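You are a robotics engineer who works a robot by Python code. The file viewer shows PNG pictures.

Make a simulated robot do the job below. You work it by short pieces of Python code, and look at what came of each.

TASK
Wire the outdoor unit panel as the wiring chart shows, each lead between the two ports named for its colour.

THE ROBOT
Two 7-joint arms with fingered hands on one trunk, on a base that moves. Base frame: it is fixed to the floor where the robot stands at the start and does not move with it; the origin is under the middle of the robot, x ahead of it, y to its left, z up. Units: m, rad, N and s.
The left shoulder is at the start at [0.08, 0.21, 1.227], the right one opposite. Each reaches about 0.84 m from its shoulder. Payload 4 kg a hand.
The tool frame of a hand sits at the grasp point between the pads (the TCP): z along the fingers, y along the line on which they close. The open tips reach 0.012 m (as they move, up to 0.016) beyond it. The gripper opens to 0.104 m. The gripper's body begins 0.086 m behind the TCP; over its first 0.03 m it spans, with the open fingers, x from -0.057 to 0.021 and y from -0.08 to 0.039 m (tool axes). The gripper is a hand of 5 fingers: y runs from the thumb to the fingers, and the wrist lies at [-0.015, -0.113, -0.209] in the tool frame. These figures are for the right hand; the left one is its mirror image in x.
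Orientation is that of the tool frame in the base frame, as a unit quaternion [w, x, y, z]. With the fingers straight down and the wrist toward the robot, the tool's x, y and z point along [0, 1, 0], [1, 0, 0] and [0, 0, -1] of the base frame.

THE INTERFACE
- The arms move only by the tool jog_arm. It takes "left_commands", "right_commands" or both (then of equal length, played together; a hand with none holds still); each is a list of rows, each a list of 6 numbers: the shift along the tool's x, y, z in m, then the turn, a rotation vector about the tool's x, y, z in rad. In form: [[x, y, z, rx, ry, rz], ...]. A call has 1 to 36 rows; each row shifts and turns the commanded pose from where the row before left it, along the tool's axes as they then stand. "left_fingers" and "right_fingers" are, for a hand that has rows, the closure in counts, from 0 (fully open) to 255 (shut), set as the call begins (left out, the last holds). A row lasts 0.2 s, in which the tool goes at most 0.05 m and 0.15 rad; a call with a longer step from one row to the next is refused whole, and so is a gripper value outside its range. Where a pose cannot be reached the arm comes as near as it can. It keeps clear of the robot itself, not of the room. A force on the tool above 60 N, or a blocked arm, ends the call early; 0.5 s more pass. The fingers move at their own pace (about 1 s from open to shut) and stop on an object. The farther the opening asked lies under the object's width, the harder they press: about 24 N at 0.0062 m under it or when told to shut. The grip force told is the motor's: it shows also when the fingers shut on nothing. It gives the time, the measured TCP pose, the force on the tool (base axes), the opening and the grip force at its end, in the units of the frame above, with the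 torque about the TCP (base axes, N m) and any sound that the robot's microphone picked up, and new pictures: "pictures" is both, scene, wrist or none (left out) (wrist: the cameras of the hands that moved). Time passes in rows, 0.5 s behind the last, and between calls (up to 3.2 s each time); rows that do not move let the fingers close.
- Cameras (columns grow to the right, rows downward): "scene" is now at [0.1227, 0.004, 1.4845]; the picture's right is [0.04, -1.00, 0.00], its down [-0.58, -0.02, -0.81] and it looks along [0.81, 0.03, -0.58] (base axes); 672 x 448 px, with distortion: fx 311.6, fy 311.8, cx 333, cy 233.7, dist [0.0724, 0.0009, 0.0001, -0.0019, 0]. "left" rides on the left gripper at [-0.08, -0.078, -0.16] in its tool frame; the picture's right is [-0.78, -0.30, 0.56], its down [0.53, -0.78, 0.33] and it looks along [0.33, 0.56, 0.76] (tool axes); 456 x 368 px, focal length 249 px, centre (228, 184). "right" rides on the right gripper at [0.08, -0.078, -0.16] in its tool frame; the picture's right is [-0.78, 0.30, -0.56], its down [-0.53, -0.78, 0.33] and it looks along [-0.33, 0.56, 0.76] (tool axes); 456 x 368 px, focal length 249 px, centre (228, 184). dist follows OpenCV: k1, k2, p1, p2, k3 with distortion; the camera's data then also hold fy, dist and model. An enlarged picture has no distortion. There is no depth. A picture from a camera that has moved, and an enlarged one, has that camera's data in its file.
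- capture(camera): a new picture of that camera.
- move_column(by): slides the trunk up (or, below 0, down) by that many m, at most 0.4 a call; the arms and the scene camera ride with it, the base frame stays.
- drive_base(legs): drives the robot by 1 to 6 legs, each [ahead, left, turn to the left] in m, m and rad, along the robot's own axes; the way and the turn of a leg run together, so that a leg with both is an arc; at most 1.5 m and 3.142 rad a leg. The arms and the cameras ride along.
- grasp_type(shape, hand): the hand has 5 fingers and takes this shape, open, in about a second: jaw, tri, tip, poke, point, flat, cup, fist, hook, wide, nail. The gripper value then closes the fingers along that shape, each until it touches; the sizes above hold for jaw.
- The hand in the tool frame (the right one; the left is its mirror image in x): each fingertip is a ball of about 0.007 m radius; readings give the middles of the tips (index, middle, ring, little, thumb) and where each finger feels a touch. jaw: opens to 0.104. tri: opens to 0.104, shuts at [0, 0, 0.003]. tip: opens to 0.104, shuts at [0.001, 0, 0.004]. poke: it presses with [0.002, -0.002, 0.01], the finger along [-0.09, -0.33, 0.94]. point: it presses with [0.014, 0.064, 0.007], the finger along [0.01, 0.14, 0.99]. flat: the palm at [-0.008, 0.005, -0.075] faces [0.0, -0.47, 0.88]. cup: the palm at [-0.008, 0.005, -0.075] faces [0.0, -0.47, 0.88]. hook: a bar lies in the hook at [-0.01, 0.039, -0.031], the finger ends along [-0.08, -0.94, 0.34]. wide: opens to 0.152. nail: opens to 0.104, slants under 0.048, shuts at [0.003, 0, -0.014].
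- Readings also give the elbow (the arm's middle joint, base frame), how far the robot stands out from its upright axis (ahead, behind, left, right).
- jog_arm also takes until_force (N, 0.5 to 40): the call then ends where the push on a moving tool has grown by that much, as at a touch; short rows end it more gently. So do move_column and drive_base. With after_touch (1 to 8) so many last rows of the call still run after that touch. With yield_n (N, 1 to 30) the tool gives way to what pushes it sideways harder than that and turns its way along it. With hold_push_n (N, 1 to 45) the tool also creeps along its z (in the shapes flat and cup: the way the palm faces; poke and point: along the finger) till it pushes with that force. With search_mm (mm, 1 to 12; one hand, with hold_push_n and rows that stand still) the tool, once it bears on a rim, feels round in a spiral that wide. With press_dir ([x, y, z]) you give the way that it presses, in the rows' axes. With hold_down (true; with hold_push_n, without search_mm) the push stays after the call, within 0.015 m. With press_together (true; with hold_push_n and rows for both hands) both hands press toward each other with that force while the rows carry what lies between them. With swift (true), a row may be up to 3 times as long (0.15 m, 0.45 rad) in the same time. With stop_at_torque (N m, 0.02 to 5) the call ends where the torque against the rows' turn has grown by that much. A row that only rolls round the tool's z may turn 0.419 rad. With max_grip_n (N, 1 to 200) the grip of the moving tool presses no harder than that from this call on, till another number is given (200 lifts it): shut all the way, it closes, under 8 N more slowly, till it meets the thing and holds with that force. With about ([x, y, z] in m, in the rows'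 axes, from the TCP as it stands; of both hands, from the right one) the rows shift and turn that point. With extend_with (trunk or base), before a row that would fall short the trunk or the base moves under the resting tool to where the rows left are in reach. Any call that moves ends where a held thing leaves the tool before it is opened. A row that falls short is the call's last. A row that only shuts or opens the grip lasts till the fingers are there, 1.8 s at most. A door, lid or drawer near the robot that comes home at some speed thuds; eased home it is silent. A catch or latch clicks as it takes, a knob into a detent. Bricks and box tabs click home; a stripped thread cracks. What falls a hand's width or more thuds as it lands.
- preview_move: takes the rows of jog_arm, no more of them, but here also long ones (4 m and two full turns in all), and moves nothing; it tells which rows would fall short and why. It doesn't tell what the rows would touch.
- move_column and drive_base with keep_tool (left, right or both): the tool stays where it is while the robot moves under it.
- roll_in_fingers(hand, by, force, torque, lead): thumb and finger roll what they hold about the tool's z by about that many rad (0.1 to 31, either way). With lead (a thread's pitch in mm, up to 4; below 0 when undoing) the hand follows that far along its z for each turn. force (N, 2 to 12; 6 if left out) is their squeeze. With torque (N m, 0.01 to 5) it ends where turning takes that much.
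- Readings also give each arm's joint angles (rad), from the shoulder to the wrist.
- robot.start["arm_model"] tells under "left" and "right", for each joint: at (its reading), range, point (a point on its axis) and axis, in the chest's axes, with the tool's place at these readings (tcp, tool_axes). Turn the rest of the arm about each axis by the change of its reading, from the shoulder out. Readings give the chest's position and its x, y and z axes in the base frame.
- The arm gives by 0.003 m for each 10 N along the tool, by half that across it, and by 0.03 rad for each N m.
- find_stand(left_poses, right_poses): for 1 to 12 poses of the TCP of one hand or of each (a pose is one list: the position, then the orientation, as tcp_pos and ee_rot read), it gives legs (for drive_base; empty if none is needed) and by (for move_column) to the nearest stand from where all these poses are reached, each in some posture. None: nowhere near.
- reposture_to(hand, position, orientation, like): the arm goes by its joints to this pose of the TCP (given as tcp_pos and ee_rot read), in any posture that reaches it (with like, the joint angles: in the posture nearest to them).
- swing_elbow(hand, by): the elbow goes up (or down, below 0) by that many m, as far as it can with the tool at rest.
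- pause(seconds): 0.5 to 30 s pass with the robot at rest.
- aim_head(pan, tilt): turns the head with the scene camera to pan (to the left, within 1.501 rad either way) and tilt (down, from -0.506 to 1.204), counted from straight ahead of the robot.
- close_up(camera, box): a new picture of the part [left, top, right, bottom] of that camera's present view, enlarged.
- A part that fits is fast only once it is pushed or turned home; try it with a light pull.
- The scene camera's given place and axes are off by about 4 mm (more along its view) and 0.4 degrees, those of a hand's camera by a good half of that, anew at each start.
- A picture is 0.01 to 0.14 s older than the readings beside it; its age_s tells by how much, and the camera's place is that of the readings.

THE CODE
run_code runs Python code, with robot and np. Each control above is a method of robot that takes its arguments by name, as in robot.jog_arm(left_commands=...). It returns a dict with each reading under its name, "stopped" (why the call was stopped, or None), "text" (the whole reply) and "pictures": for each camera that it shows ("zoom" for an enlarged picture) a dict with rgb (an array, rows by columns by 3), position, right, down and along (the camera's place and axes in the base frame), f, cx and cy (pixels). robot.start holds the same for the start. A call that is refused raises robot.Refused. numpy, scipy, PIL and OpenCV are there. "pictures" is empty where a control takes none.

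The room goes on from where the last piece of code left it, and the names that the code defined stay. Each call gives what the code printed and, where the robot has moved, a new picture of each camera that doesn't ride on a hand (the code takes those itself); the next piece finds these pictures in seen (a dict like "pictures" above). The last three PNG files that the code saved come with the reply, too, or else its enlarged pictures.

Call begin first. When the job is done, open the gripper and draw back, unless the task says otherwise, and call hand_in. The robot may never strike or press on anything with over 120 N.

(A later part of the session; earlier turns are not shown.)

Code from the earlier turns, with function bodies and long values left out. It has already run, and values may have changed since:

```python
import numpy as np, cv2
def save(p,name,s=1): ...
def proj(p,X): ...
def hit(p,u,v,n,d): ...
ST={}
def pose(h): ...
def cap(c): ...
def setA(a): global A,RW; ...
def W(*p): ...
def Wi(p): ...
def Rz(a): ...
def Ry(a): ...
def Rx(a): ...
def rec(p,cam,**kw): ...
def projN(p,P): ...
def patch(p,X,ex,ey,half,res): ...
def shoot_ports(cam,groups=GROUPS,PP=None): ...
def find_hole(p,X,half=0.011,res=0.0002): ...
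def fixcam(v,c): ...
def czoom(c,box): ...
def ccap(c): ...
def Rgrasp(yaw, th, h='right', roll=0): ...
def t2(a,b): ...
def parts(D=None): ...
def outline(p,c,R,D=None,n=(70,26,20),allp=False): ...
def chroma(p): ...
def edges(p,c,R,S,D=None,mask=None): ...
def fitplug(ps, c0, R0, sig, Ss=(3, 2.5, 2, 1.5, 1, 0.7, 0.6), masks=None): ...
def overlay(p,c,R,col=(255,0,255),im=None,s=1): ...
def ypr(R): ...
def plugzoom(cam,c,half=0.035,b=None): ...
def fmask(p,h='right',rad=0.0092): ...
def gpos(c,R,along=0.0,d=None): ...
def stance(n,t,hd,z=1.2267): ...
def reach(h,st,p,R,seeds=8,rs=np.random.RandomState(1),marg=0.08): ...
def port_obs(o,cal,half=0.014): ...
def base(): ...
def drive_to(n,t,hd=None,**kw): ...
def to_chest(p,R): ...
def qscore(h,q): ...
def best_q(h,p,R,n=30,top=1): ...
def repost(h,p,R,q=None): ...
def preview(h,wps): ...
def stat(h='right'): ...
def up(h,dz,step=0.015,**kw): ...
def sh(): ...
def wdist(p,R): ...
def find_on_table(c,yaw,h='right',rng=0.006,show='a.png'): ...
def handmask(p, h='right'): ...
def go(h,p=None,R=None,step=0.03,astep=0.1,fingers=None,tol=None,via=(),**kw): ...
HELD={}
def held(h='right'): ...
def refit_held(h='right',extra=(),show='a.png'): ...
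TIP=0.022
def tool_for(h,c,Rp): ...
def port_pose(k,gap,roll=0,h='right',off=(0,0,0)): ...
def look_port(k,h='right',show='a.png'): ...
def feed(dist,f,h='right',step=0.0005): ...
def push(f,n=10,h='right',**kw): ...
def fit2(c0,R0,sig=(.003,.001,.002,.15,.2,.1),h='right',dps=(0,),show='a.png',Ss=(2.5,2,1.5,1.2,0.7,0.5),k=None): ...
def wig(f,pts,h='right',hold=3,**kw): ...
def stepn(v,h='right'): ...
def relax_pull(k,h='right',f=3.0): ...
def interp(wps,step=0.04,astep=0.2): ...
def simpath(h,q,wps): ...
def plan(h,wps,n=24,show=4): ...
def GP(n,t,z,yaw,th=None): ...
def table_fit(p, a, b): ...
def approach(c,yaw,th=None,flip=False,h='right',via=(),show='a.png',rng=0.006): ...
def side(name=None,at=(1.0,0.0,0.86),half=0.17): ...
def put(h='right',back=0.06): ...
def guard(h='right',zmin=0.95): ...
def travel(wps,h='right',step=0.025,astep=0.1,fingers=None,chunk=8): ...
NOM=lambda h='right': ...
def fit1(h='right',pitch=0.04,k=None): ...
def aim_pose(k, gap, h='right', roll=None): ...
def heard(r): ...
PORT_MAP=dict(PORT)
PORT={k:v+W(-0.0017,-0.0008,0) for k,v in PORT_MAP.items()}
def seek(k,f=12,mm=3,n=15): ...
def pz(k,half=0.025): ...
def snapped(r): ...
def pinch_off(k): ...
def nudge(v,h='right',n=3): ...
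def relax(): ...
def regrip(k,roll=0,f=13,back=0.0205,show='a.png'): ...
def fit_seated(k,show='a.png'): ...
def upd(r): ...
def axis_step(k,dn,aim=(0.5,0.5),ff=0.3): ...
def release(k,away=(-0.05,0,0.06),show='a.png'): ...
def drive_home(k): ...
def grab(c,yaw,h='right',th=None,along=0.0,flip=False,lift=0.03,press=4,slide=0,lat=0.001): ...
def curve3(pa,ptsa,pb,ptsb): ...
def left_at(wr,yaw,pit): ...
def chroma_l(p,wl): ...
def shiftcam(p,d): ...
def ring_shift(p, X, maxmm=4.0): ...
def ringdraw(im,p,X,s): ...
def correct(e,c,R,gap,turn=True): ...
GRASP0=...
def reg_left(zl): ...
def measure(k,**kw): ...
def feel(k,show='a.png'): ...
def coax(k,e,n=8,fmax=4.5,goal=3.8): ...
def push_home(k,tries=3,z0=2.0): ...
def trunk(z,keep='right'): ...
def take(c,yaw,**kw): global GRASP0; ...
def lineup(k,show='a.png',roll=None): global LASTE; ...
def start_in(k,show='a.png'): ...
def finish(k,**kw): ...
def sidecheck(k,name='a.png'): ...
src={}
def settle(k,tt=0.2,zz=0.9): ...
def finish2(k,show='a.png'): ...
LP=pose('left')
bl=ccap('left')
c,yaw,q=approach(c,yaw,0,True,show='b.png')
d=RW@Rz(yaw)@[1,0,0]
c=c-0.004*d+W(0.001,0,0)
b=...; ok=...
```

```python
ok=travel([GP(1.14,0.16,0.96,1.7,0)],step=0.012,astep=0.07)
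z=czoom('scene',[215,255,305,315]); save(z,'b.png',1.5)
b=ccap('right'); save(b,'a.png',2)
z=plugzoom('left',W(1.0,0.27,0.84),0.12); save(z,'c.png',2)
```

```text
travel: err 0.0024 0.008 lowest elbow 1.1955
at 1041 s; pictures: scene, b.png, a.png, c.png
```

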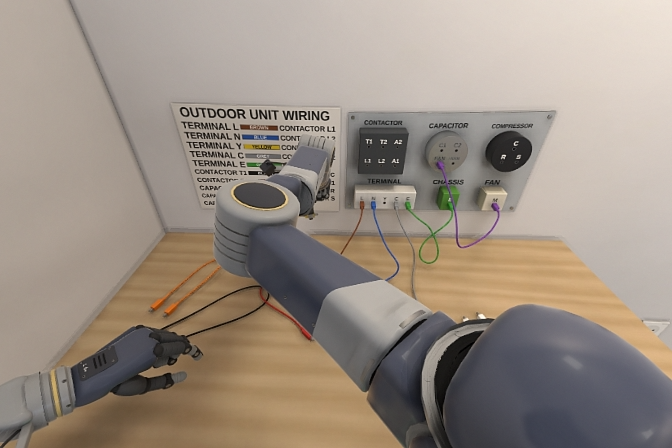

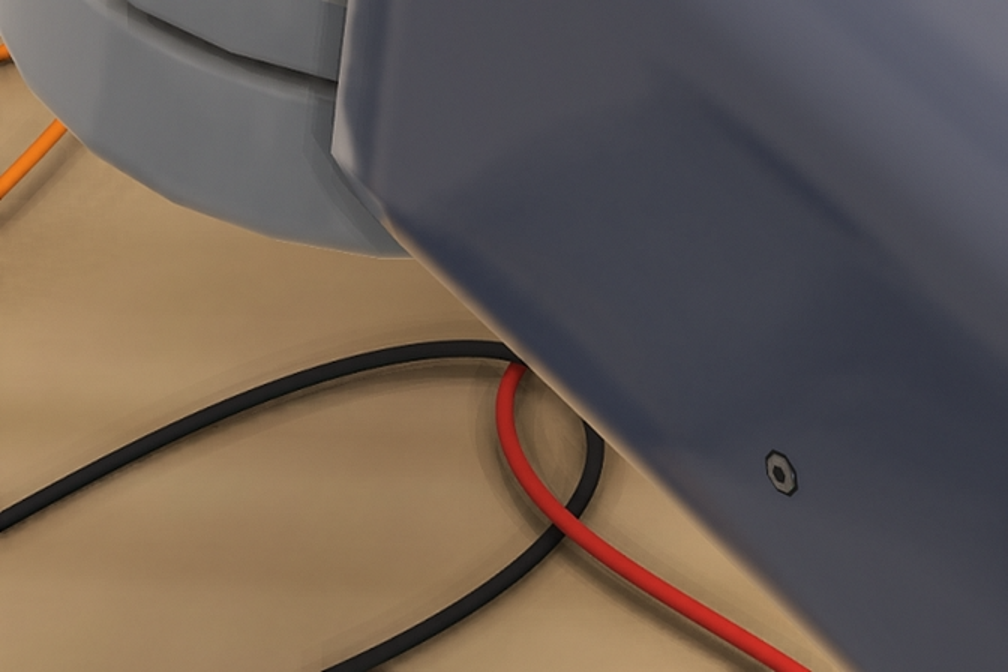

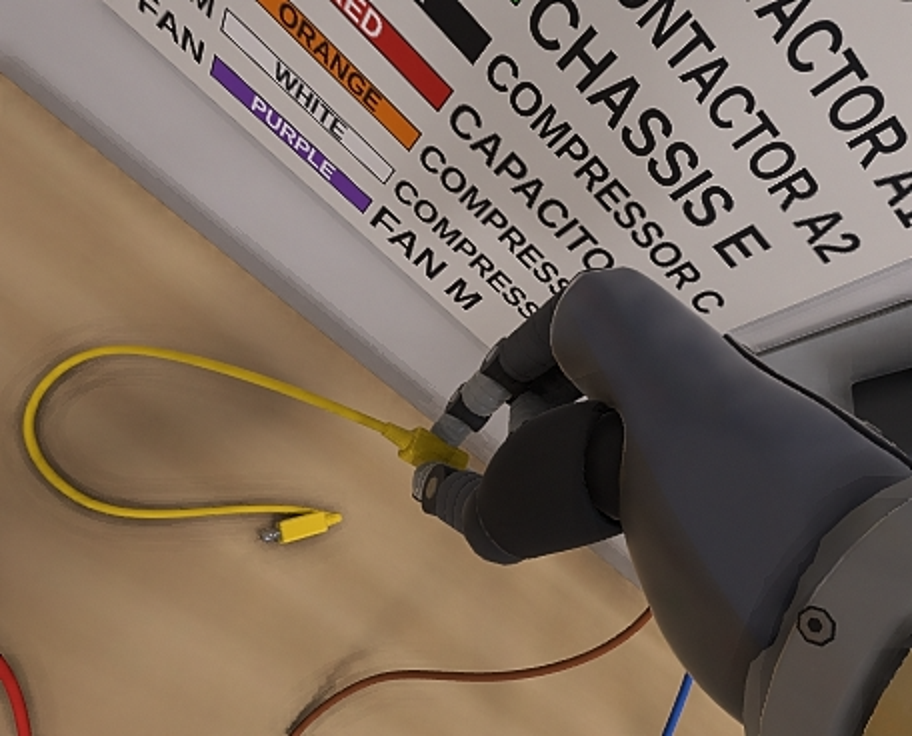

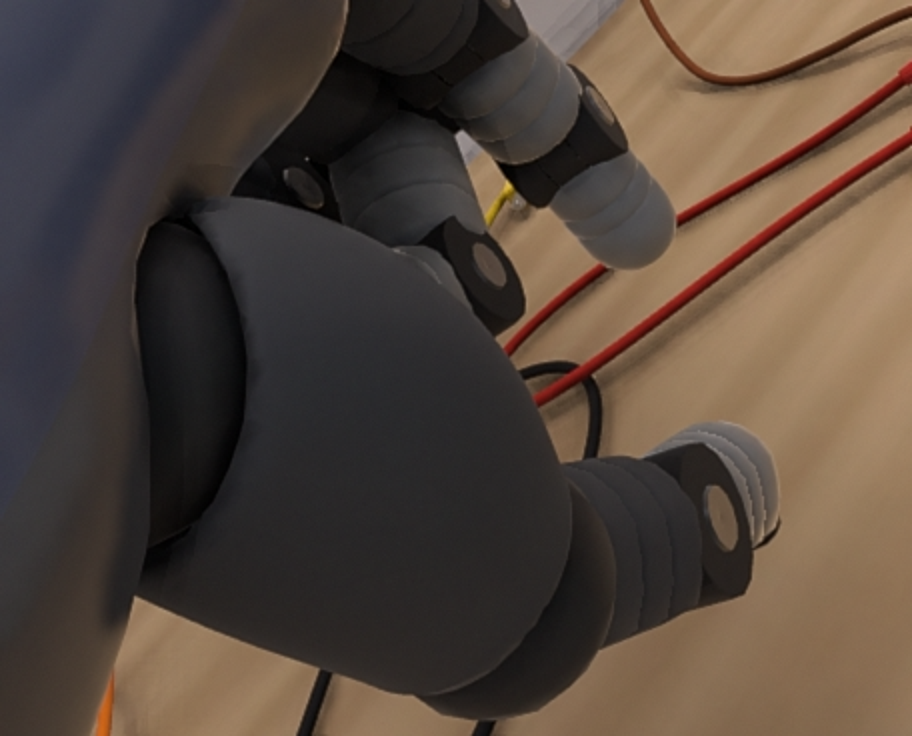

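```python
wps=[GP(1.04,0.16,1.10,1.7,0),GP(0.92,0.14,1.15,1.8,0),GP(0.82,0.10,1.13,1.9,0),GP(0.81,0.0,0.99,2.0,0),GP(0.84,-0.09,0.87,2.05,0)]
print(preview('right',wps))
```

```text
every row is in reach
right fingertips at the last pose, as now bent (base frame): [[0.847, 0.069, 0.866], [0.843, 0.054, 0.929], [0.851, 0.039, 0.935], [0.858, 0.029, 0.94], [0.831, 0.055, 0.868]]
at 1041 s; pictures: scene
```

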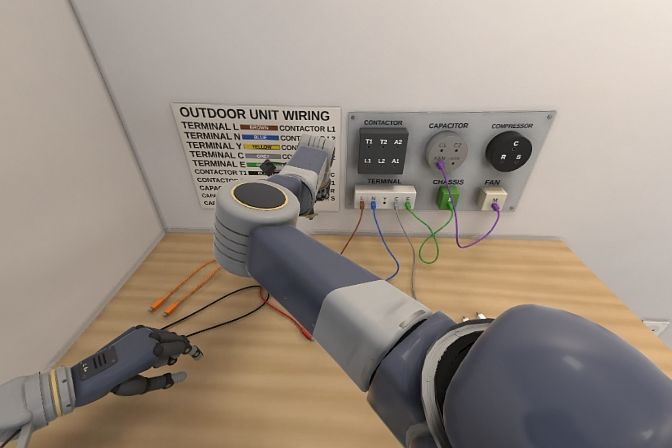

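```python
ok=travel(wps[:3],step=0.018,astep=0.07); stat()
b=ccap('right'); save(b,'a.png',1.5); bl=ccap('left'); save(bl,'b.png',1.5)
```

```text
travel: err 0.0035 0.005 lowest elbow 1.2072
tcp [0.8166 0.1008 1.1302] q [-0.67  1.79  0.83  2.05 -1.57 -1.76 -0.96] elbow [0.548 0.258 1.207] w 0.0062 F 23.8 t 1048.0
at 1048 s; pictures: scene, a.png, b.png
```

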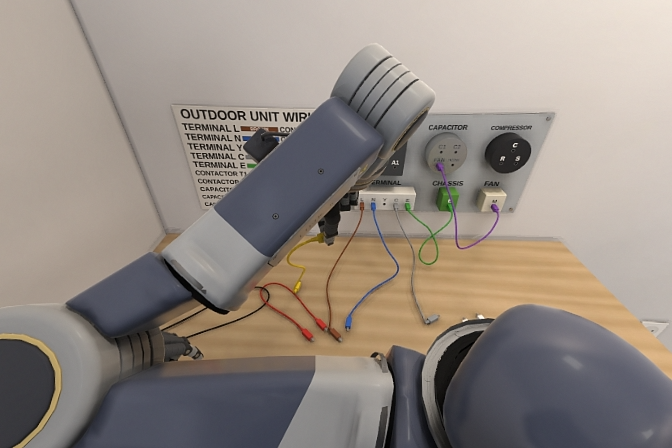

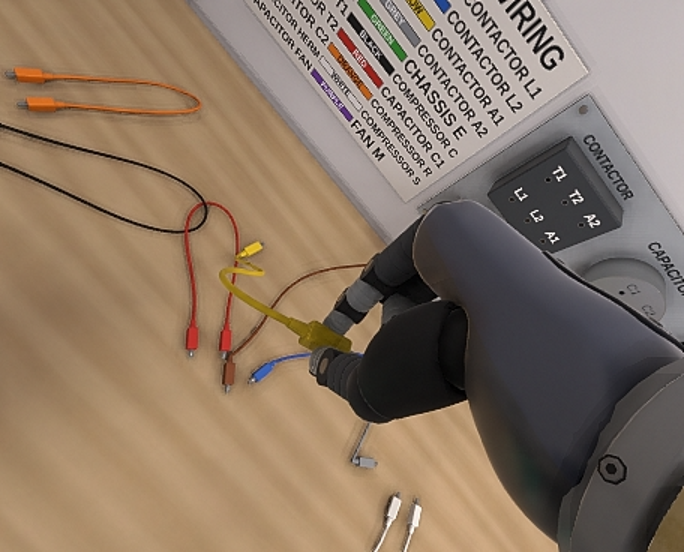

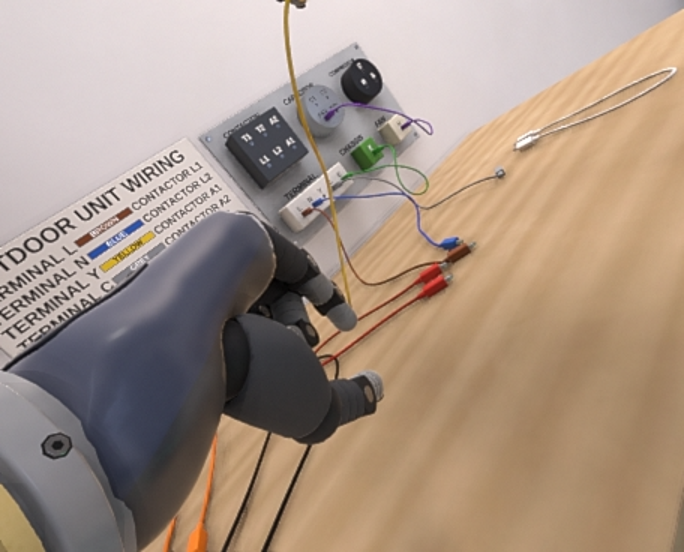

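```python
r=upd(robot.move_column(by=0.13)); print(r['stopped']); stat()
z0=pose('right')[0][2]
wps=[GP(0.76,0.14,z0,1.9,0)]
print(preview('right',wps)[:200])
travel(wps,step=0.012); upd(robot.pause(seconds=1.0))
b=ccap('right'); save(b,'a.png',1.5); bl=ccap('left'); save(bl,'b.png',1.5); stat()
```

```text
None
tcp [0.816  0.102  1.2591] q [-0.67  1.79  0.82  2.04 -1.57 -1.77 -0.96] elbow [0.549 0.256 1.332] w 0.0062 F 24.2 t 1051.2
every row is in reach
right fingertips at the last pose, as now bent (base frame): [[0.732, 0.276, 1.256], [0.726, 0.262, 1.319], [0.731, 0.246, 1.326], [0.737, 0.236, 1.331], [0.714, 0.265, 1.258]]
travel: err 0.0033 0.005 lowest elbow 1.31
tcp [0.7609 0.137  1.2601] q [-0.93  1.72  0.7   2.11 -1.7  -1.77 -0.79] elbow [0.471 0.257 1.31 ] w 0.0062 F 24.1 t 1054.0
at 1054 s; pictures: scene, a.png, b.png
```

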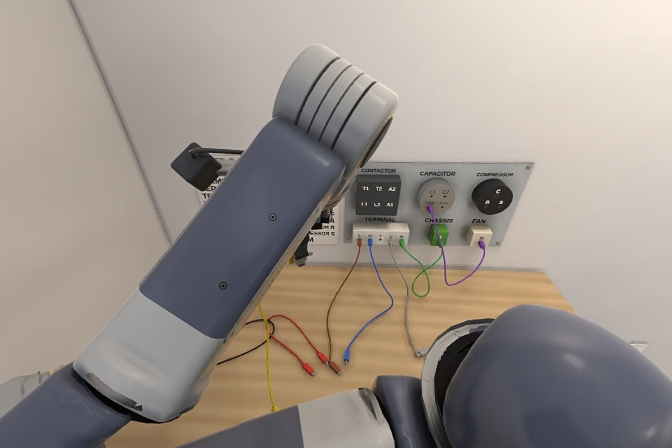

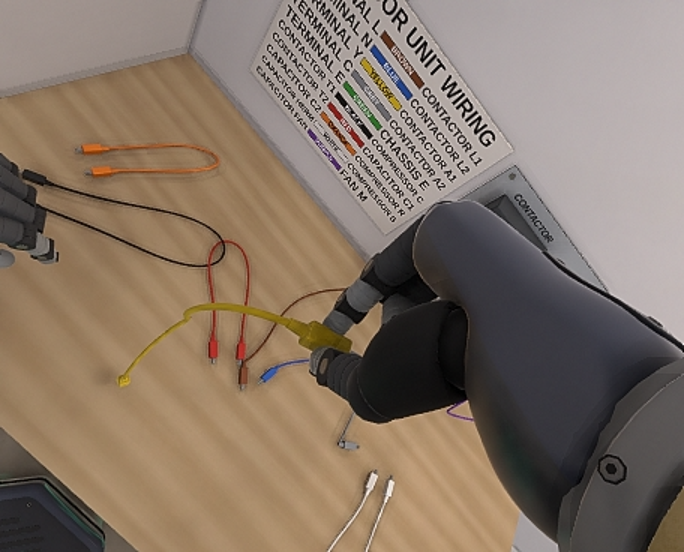

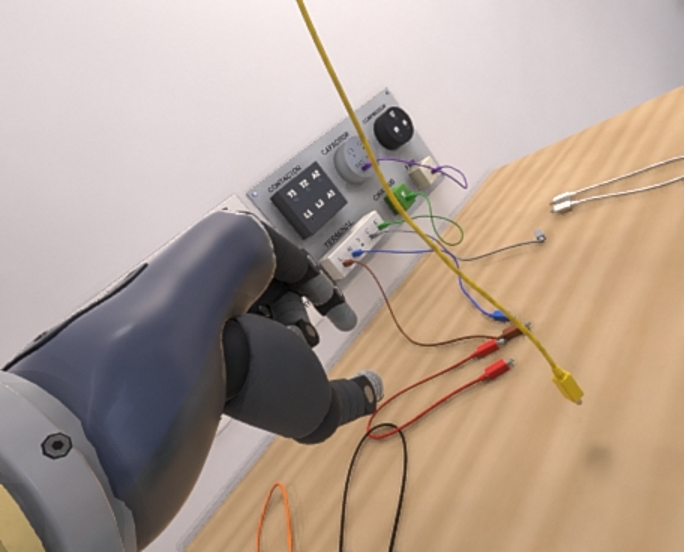

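```python
travel([GP(0.77,0.10,z0,1.95,0)],step=0.012)
r=upd(robot.move_column(by=-0.07)); z1=pose('right')[0][2]
travel([GP(0.79,0.03,z1-0.02,2.0,0)],step=0.015)
r=upd(robot.move_column(by=-0.06)); stat(); stat('left')
wps=[GP(0.81,-0.05,1.0,2.05,0),GP(0.84,-0.115,0.865,2.05,0)]
t=preview('right',wps); print(t[:100])
if t.startswith('every') and travel(wps,step=0.015):
    c,yaw=put(back=0.08)
b=ccap('right'); save(b,'a.png',2); stat()
```

```text
travel: err 0.0017 0.006 lowest elbow 1.3252
travel: err 0.0008 0.002 lowest elbow 1.2929
tcp [0.7896 0.0287 1.1089] q [-0.46  1.89  0.83  2.2  -1.62 -1.88 -1.42] elbow [0.606 0.241 1.234] w 0.0058 F 24.0 t 1060.9
tcp [0.7252 0.3244 0.9213] q [-0.25  0.6   0.08  1.32  1.25 -1.55 -1.21] elbow [0.368 0.34  0.895] w 0.0243 F 0.0 t 1060.9
every row is in reach
right fingertips at the last pose, as now bent (base frame): [[0.854, 0.043, 0
travel: err 0.0008 0.006 lowest elbow 1.1653
put at [ 0.8412 -0.1132  0.8272] yaw -1.1 z 0.8321
tcp [ 0.8409 -0.1148  0.9133] q [ 0.33  1.7   1.77  2.1  -1.04 -1.7  -2.15] elbow [0.784 0.106 1.19 ] w 0.0243 F 0.0 t 1074.3
at 1074 s; pictures: scene, a.png
```

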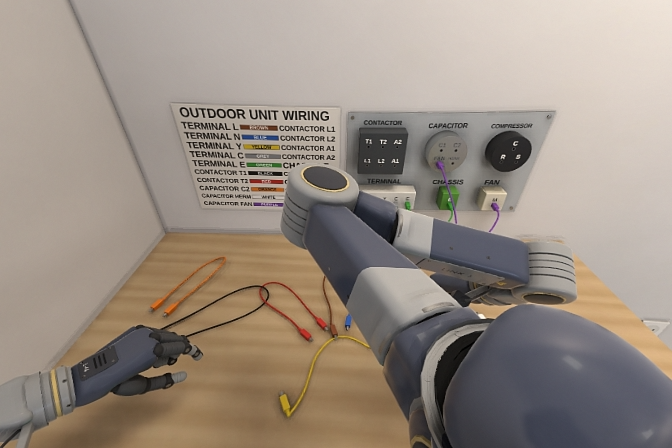

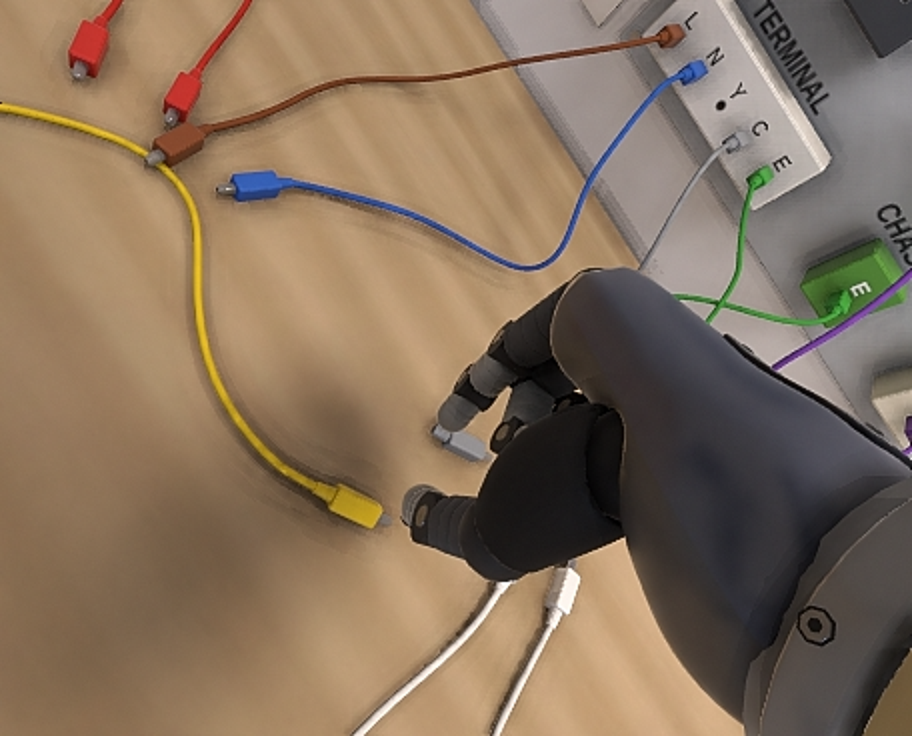

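```python
c,yaw=table_fit(b,(355/2,506/2),(390/2,522/2))
wps=[GP(0.90,-0.1,0.97,1.2,0.3),GP(0.92,-0.1,0.97,0.0),GP(*Wi(c+[0,0,0.1]),yaw)]
t=preview('right',wps+[GP(*Wi(c+[0,0,0.01]),yaw)]); print(t[:300])
if t.startswith('every') and travel(wps):
    c,yaw,q=approach(c,yaw); stat(); print(Wi(c),yaw,q)
```

```text
[ 0.8357 -0.1219  0.8272] -1.02
every row is in reach
right fingertips at the last pose, as now bent (base frame): [[0.831, 0.013, 0.833], [0.825, 0.056, 0.871], [0.815, 0.072, 0.869], [0.808, 0.082, 0.868], [0.861, 0.04, 0.835]]
travel: err 0.0007 0.007 lowest elbow 1.1
fit [ 0.8314 -0.1215  0.8272] yaw -1.056 q 0.82
fit [ 0.8325 -0.1226  0.8272] yaw -1.051 q 0.48
tcp [ 0.8312 -0.1193  0.8487] q [-0.34  1.26  1.79  1.66 -2.09 -1.32  2.41] elbow [0.63  0.228 1.063] w 0.0243 F 0.0 t 1085.4
[ 0.8325 -0.1226  0.8272] -1.050600766389827 0.4823529411764706
at 1085 s; pictures: scene, a.png
```

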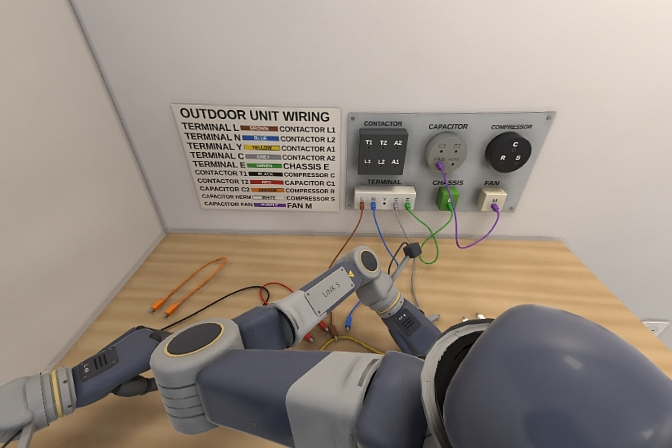

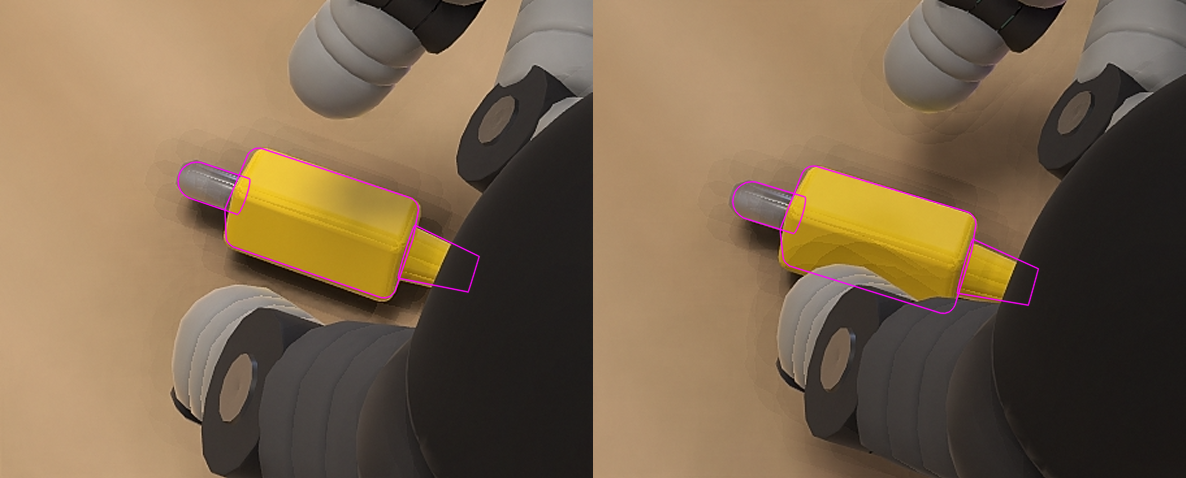

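```python
ok=take(c,yaw)
if ok:
    a=plugzoom('right',held('right')[0],0.04)['rgb']
    wps=[GP(0.86,-0.14,1.0,-0.8),GP(0.88,-0.16,1.12,-0.5),GP(0.96,-0.10,1.10,-0.1),GP(1.04,-0.05,1.04,0)]
    t=preview('right',wps); print(t[:100])
    if t.startswith('every'): ok=travel(wps,step=0.018,astep=0.07); stat()
    b=ccap('right'); save(b,'a.png',1.5); bl=ccap('left'); save(bl,'b.png',1.5)
    save(np.concatenate([a,plugzoom('right',held('right')[0],0.04)['rgb']],1),'c.png')
```

```text
touch at [ 0.8308 -0.1209  0.8339] aim [ 0.8292 -0.1187  0.833 ]
z 0.8329 w 0.0051 in hand [-0.0015 -0.0026  0.0058] Fz 2.9
every row is in reach
right fingertips at the last pose, as now bent (base frame): [[1.038, 0.126, 1
travel: err 0.0016 0.006 lowest elbow 1.1347
tcp [ 1.0408 -0.0512  1.0407] q [-0.26  1.75  1.55  1.55 -2.16 -0.84  1.41] elbow [0.662 0.224 1.202] w 0.005 F 11.0 t 1100.9
at 1101 s; pictures: scene, a.png, b.png, c.png
```

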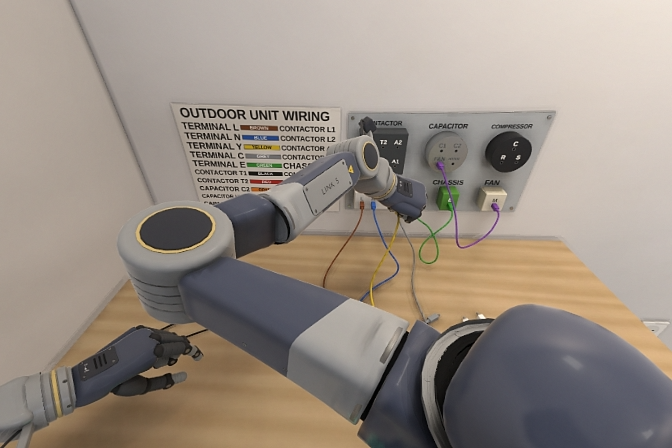

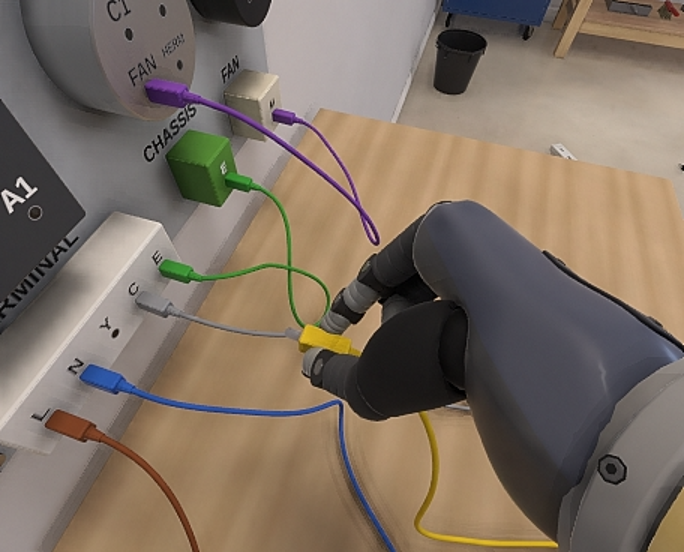

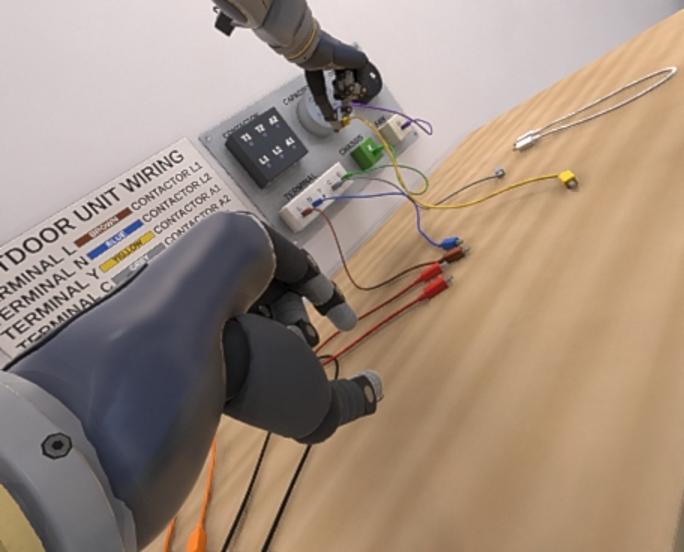

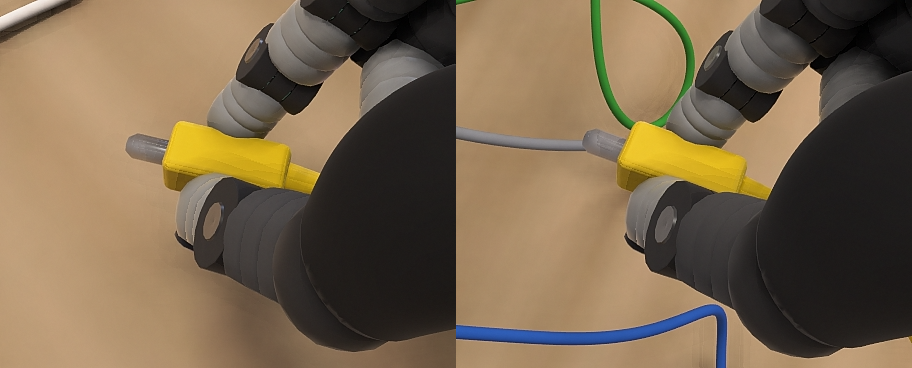

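```python
k='Y'
travel([LP],h='left')
ok=travel([GP(1.10,-0.044,1.0,0),aim_pose(k,0.04)],step=0.015); stat()
if ok: e=lineup(k)
try: sidecheck(k)
except Exception as ex: print(ex)
```

```text
travel: err 0.0034 0.003 lowest elbow 0.9975
travel: err 0.0012 0.003 lowest elbow 1.1456
tcp [ 1.1413 -0.0479  0.9656] q [ 0.04  1.56  1.6   1.06 -2.15 -0.88  1.66] elbow [0.733 0.181 1.146] w 0.0065 F 11.0 t 1106.5
held [ 1.  -1.9  7.5] tip-hole [-7.4  2.1 -0.7] yaw,pitch [ 0.022 -0.003] q 0.2 ring [-0. -1.  0.] 0.55 left [ 1.  -0.7] 1 g 10.8
held [ 0.7 -3.9  7.3] tip-hole [-4.   0.7  0.4] yaw,pitch [ 0.003 -0.003] q 0.22 ring [ 0.2 -0.8  0. ] 0.52 left [0. 0.] 0 g 10.4
at 1109 s; pictures: scene, a.png
```

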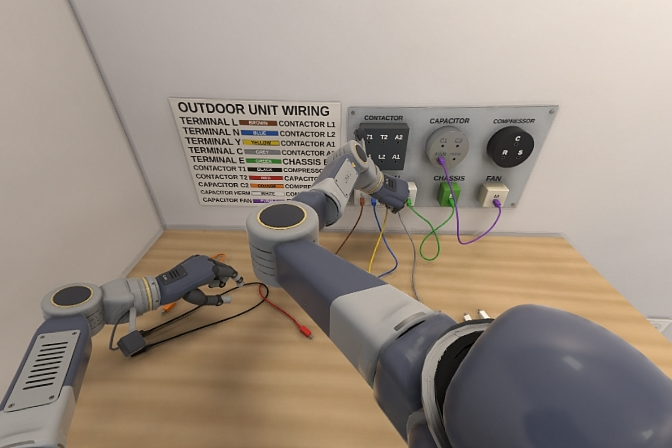

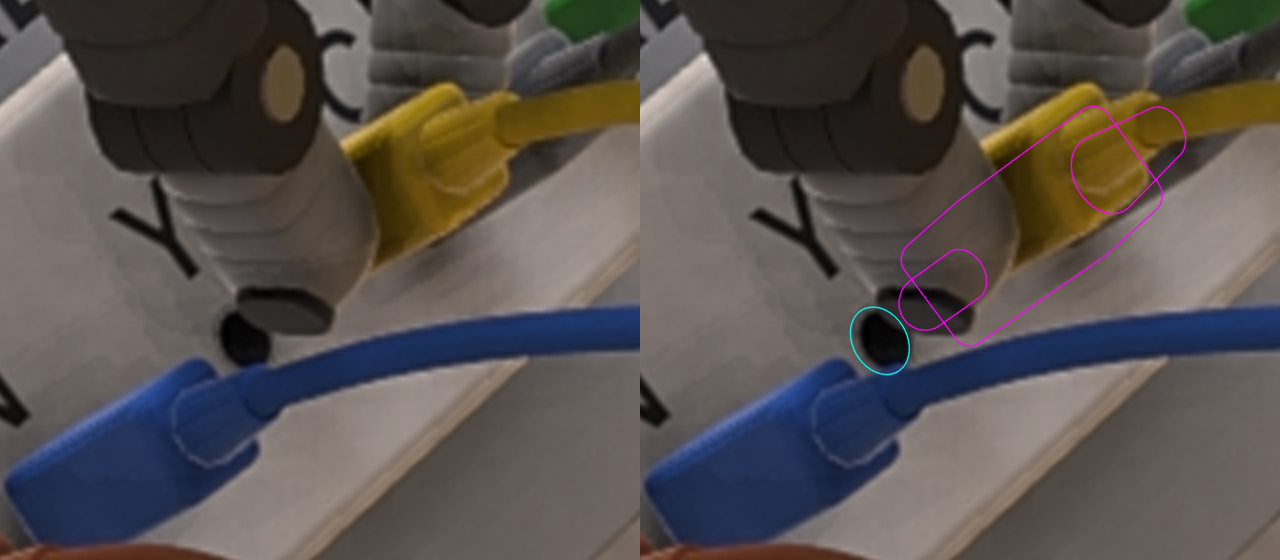

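```python
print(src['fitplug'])
def measure2(k,show='a.png',starts=None,upd_grasp=True):
    global GRASP0
    h='right'; tp,tR=pose(h); c0,R0=held(h)
    mid=(c0+PORT[k])/2; z=plugzoom(h,mid,0.03); zl=plugzoom('left',mid,0.03)
    m=fmask(z,h,0.0078)|handmask(z); ml=fmask(zl,h,0.0088)
    d,s=ring_shift(z,PORT[k],3.0); dl,sl=ring_shift(zl,PORT_MAP[k],4.5)
    z['chr']=chroma_l(z,0.05); zl2=shiftcam(zl,dl) if sl>0.12 else zl; zl2['chr']=chroma_l(zl2,0.12)
    best=None
    for dz in (0,0.0015,0.003,-0.0015):
      for dt in (0,-0.0015,0.0015):
        for dp in (0,0.08,-0.08):
            f=fitplug([z,zl2],c0+W(0,dt,dz),R0@Ry(dp),[.003,.002,.002,.06,.07,.2],Ss=(2.5,2,1.2,0.7,0.5),masks=[m,ml])
            if best is None or f[2]>best[2]: best=f
    c,R,q=best; tip=c+R[:,0]*TIP
    X=hit(z,*proj(shiftcam(z,d if s>0.2 else [0,0]),PORT[k]),[0,0,1],PORT[k][2]); e=(Wi(tip)-Wi(X))*1000
    print('held',(tR.T@(c-tp)*1000).round(1),'tip-hole',e.round(1),'ypr',ypr(R).round(3),'q',round(q,2),'left ring',dl.round(1),round(sl,2))
    if upd_grasp: HELD[h]=(tR.T@(c-tp),tR.T@R); GRASP0=HELD[h]
    save(np.concatenate([ringdraw(overlay(z,c,R,s=1.5),z,X,1.5),ringdraw(overlay(zl2,c,R,s=1.5),zl2,PORT_MAP[k],1.5)],1),show)
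    return e,c,R
e,c,R=measure2(k,upd_grasp=False)
```

```text
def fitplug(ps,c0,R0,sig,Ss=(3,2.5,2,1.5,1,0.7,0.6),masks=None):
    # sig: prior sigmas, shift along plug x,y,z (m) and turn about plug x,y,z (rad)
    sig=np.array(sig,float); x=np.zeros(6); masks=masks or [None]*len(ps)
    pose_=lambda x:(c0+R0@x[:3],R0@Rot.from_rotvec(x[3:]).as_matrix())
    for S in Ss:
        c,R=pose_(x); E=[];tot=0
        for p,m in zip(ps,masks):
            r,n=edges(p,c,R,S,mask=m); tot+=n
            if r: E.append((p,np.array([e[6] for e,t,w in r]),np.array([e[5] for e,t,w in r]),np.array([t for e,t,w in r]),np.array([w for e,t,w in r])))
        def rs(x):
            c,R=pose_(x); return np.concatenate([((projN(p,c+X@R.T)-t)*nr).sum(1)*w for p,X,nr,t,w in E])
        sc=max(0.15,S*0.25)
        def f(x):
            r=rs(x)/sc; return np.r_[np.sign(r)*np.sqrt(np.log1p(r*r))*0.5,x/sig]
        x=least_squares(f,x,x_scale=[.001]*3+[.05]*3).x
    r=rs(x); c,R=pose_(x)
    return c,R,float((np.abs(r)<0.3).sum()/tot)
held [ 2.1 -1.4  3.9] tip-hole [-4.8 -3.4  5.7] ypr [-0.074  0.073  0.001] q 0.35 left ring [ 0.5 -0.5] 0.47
at 1109 s; pictures: a.png
```

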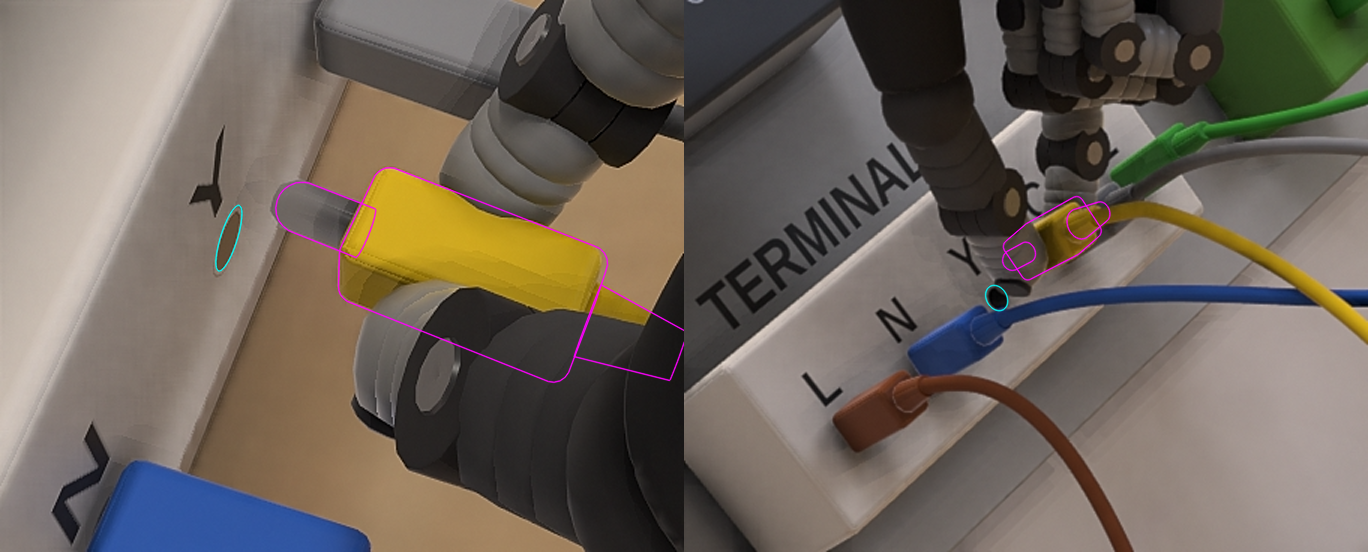

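```python
e,c,R=measure2(k); correct(e,c,R,0.004); e,c,R=measure2(k)
if np.hypot(e[1],e[2])>1.1: correct(e,c,R,0.004,turn=False); e,c,R=measure2(k)
print(pinch_off(k))
```

```text
held [ 2.1 -1.4  3.9] tip-hole [-4.8 -3.3  5.9] ypr [-0.071  0.082 -0.007] q 0.34 left ring [ 0.5 -0.5] 0.47
held [ 2.4 -3.7  3.2] tip-hole [-3.6  0.8  2.4] ypr [ 0.007  0.019 -0.05 ] q 0.37 left ring [ 7.5 -2.5] 0.25
held [ 3.6 -2.4  3.6] tip-hole [-4.6 -0.   0.1] ypr [ 0.011  0.03  -0.067] q 0.32 left ring [-1.   0.5] 0.32
[-26.5309   0.1106  -0.7108]
at 1112 s; pictures: scene, a.png
```

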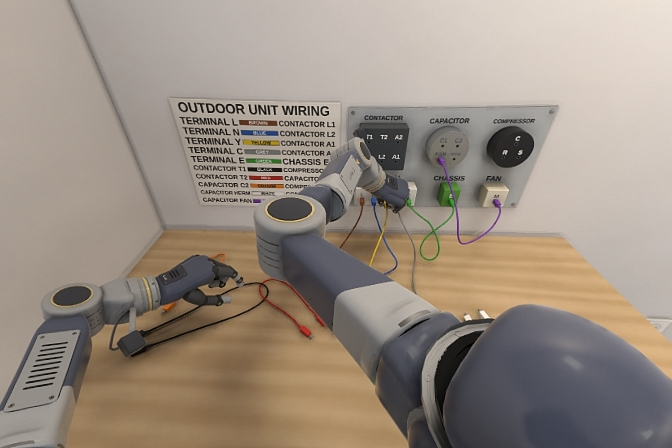

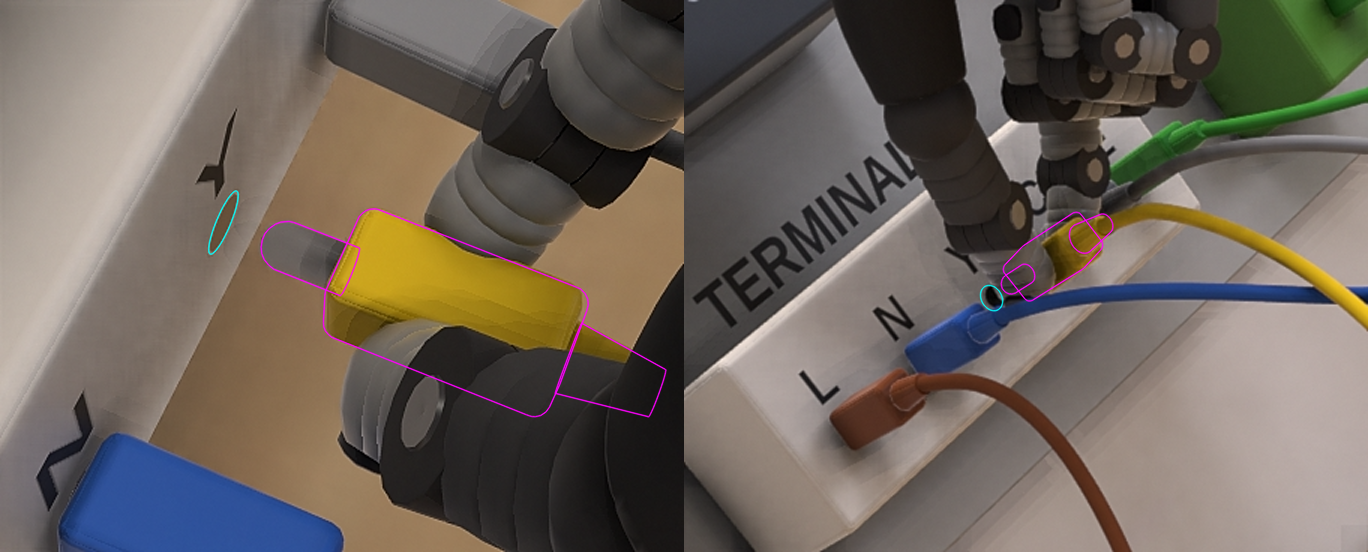

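```python
LASTE=(e,pose('right')[0])
e=start_in(k,show='b.png')
if e[0]>1.6: finish2(k)
```

```text
first touch: tip by arm [ 2.  -0.7 -1.7] F [-1.4 -0.3 -0.7] pinch [-20.8  -0.4  -3.2]
held [ 1.6 -2.3  2.5] tip-hole [-0.3  0.4 -1.8] yaw,pitch [0.088 0.024] q 0.47 ring [0.2 0.2 0. ] 0.37 left [0. 0.] 0 g 14.7
  tip [ 0.3  0.6 -0.5] F [-1.8 -0.4  0.3] g 12.7
  tip [ 0.6  1.2 -0.6] F [-1.4 -0.2  0. ] g 11.3
  tip [2.1 0.2 0.8] F [-2.1  0.3  0. ] g 17.1
  tip [2.4 0.2 0.8] F [-4.4  0.1  0.1] g 23.8
  tip [2.4 0.2 0.8] F [-4.  -0.1  0.4] g 23.8
  tip [0.6 0.2 1.4] F [-4.7 -0.7 -0.2] g 23.8
  tip [0.5 0.2 1.4] F [-4.8 -0.6 -0.3] g 24.4
held [ 1.5 -2.8  2.6] tip-hole [-0.5  0.7  1.1] yaw,pitch [0.095 0.021] q 0.44 ring [-0.1  0.8  0. ] 0.39 left [0. 0.] 0 g 24.4
at 1124 s; pictures: scene, b.png
```

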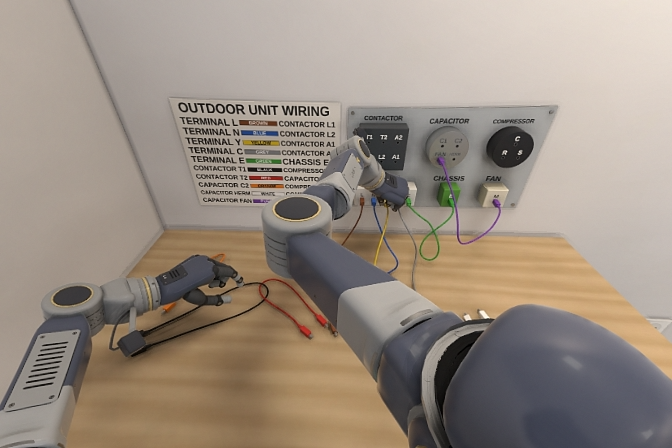

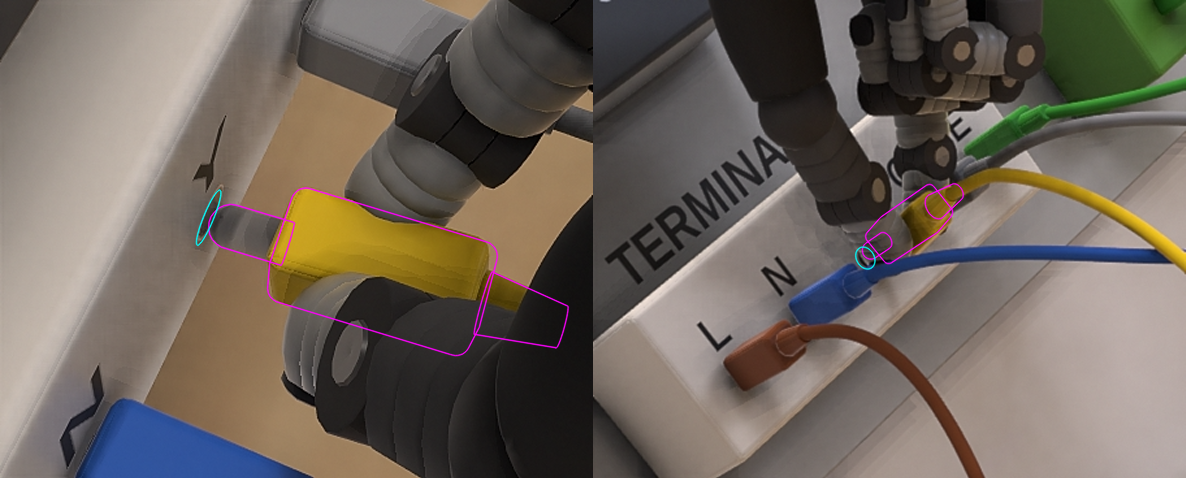

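```python
a1=plugzoom('right',PORT[k]+W(-0.012,0,0),0.02)['rgb']; a2=plugzoom('left',PORT[k]+W(-0.018,0,0),0.02)['rgb']
save(np.concatenate([a1,a2],1),'b.png',1.5)
nudge((-0.006,0,0)); e,c,R=measure2(k,upd_grasp=False); print(pinch_off(k),ST['right_gripper_width'])
```

```text
held [ 1.2 -0.4  4.2] tip-hole [-1.4 -0.3 -2.6] ypr [ 0.046 -0.002 -0.053] q 0.32 left ring [ 5.5 -5.5] 0.29
[-22.9967  -0.1941  -1.3941] 0.0047
at 1125 s; pictures: scene, b.png, a.png
```

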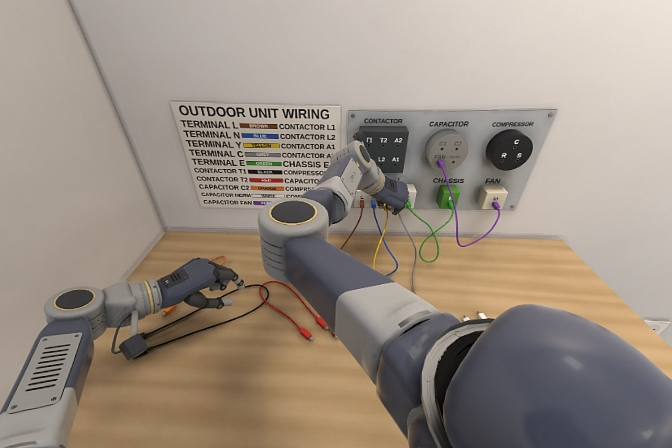

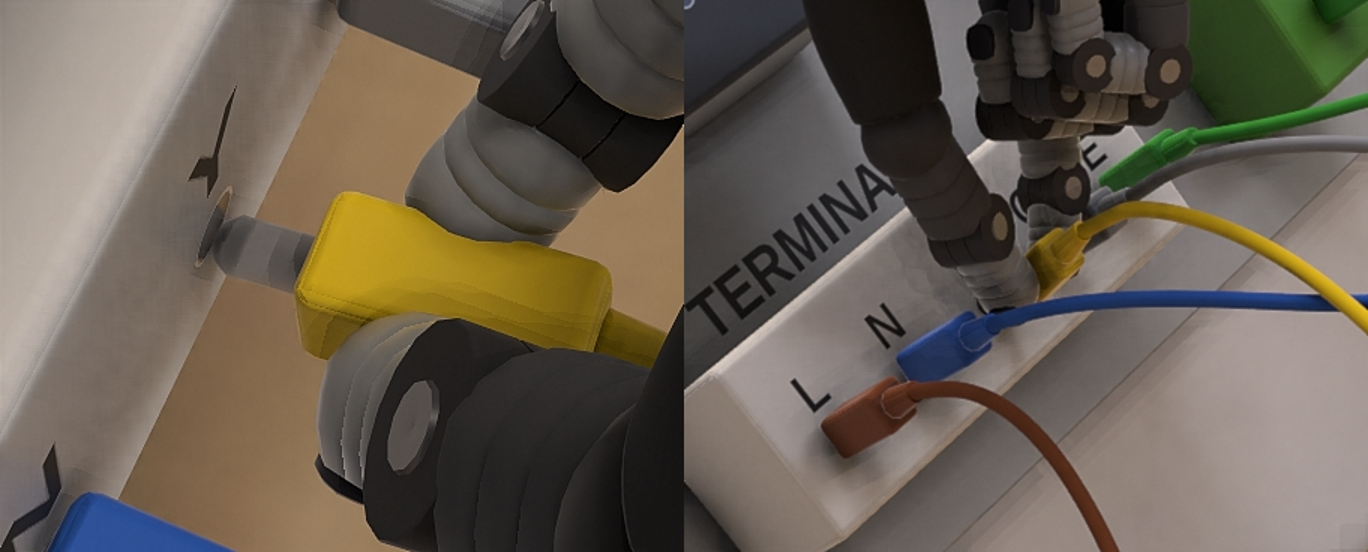

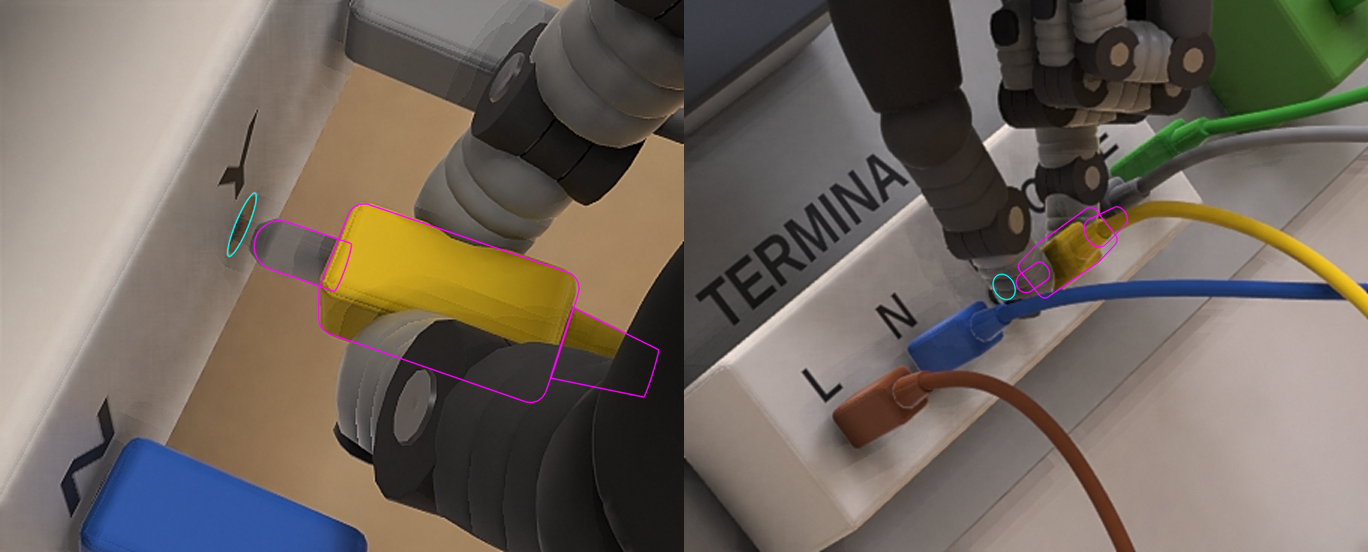

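```python
def measure2(k,show='a.png',upd_grasp=True,dps=(0,0.1,-0.1,0.2,-0.2),usering=False):
    global GRASP0
    h='right'; tp,tR=pose(h); c0,R0=held(h)
    mid=(c0+PORT[k])/2; z=plugzoom(h,mid,0.03); zl=plugzoom('left',mid,0.03)
    m=fmask(z,h,0.0078)|handmask(z); ml=fmask(zl,h,0.0088)
    d,s=ring_shift(z,PORT[k],3.0); dl,sl=ring_shift(zl,PORT_MAP[k],3.0)
    z['chr']=chroma_l(z,0.05); zl2=shiftcam(zl,dl) if sl>0.4 else zl; zl2['chr']=chroma_l(zl2,0.12)
    fs=[]
    for dz in (0,0.002,-0.002):
      for dt in (0,-0.0015,0.0015):
        for dp in dps:
            fs.append(fitplug([z,zl2],c0+W(0,dt,dz),R0@Ry(dp),[.003,.002,.002,.08,.1,.2],Ss=(2.5,2,1.2,0.7,0.5),masks=[m,ml]))
    fs.sort(key=lambda f:-f[2])
    X=hit(z,*proj(shiftcam(z,d if s>0.2 else [0,0]),PORT[k]),[0,0,1],PORT[k][2])
    for c,R,q in fs[:4][::-1]:
        tip=c+R[:,0]*TIP; e=(Wi(tip)-Wi(X))*1000
        print('held',(tR.T@(c-tp)*1000).round(1),'tip-hole',e.round(1),'ypr',ypr(R).round(3),'q',round(q,2),'left ring',dl.round(1),round(sl,2))
    if upd_grasp: HELD[h]=(tR.T@(c-tp),tR.T@R); GRASP0=HELD[h]
    save(np.concatenate([ringdraw(overlay(z,c,R,s=1.5),z,X,1.5),ringdraw(overlay(zl2,c,R,s=1.5),zl2,PORT_MAP[k],1.5)],1),show)
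    return e,c,R
nudge((-0.005,0,0.002)); e,c,R=measure2(k,upd_grasp=False); print(pinch_off(k),ST['right_gripper_width']); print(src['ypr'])
```

```text
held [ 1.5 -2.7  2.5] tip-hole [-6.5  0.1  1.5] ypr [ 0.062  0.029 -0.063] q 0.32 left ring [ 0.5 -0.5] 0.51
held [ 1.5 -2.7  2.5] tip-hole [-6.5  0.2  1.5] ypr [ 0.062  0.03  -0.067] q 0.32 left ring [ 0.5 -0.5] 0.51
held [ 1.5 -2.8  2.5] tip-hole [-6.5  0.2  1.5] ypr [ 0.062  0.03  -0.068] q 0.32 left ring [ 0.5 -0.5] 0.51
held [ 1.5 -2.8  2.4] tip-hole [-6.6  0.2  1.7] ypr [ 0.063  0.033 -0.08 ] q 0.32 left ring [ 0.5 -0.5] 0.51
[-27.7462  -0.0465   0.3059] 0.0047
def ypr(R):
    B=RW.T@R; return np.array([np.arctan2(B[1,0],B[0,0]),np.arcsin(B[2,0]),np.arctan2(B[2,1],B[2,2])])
at 1126 s; pictures: scene, a.png
```

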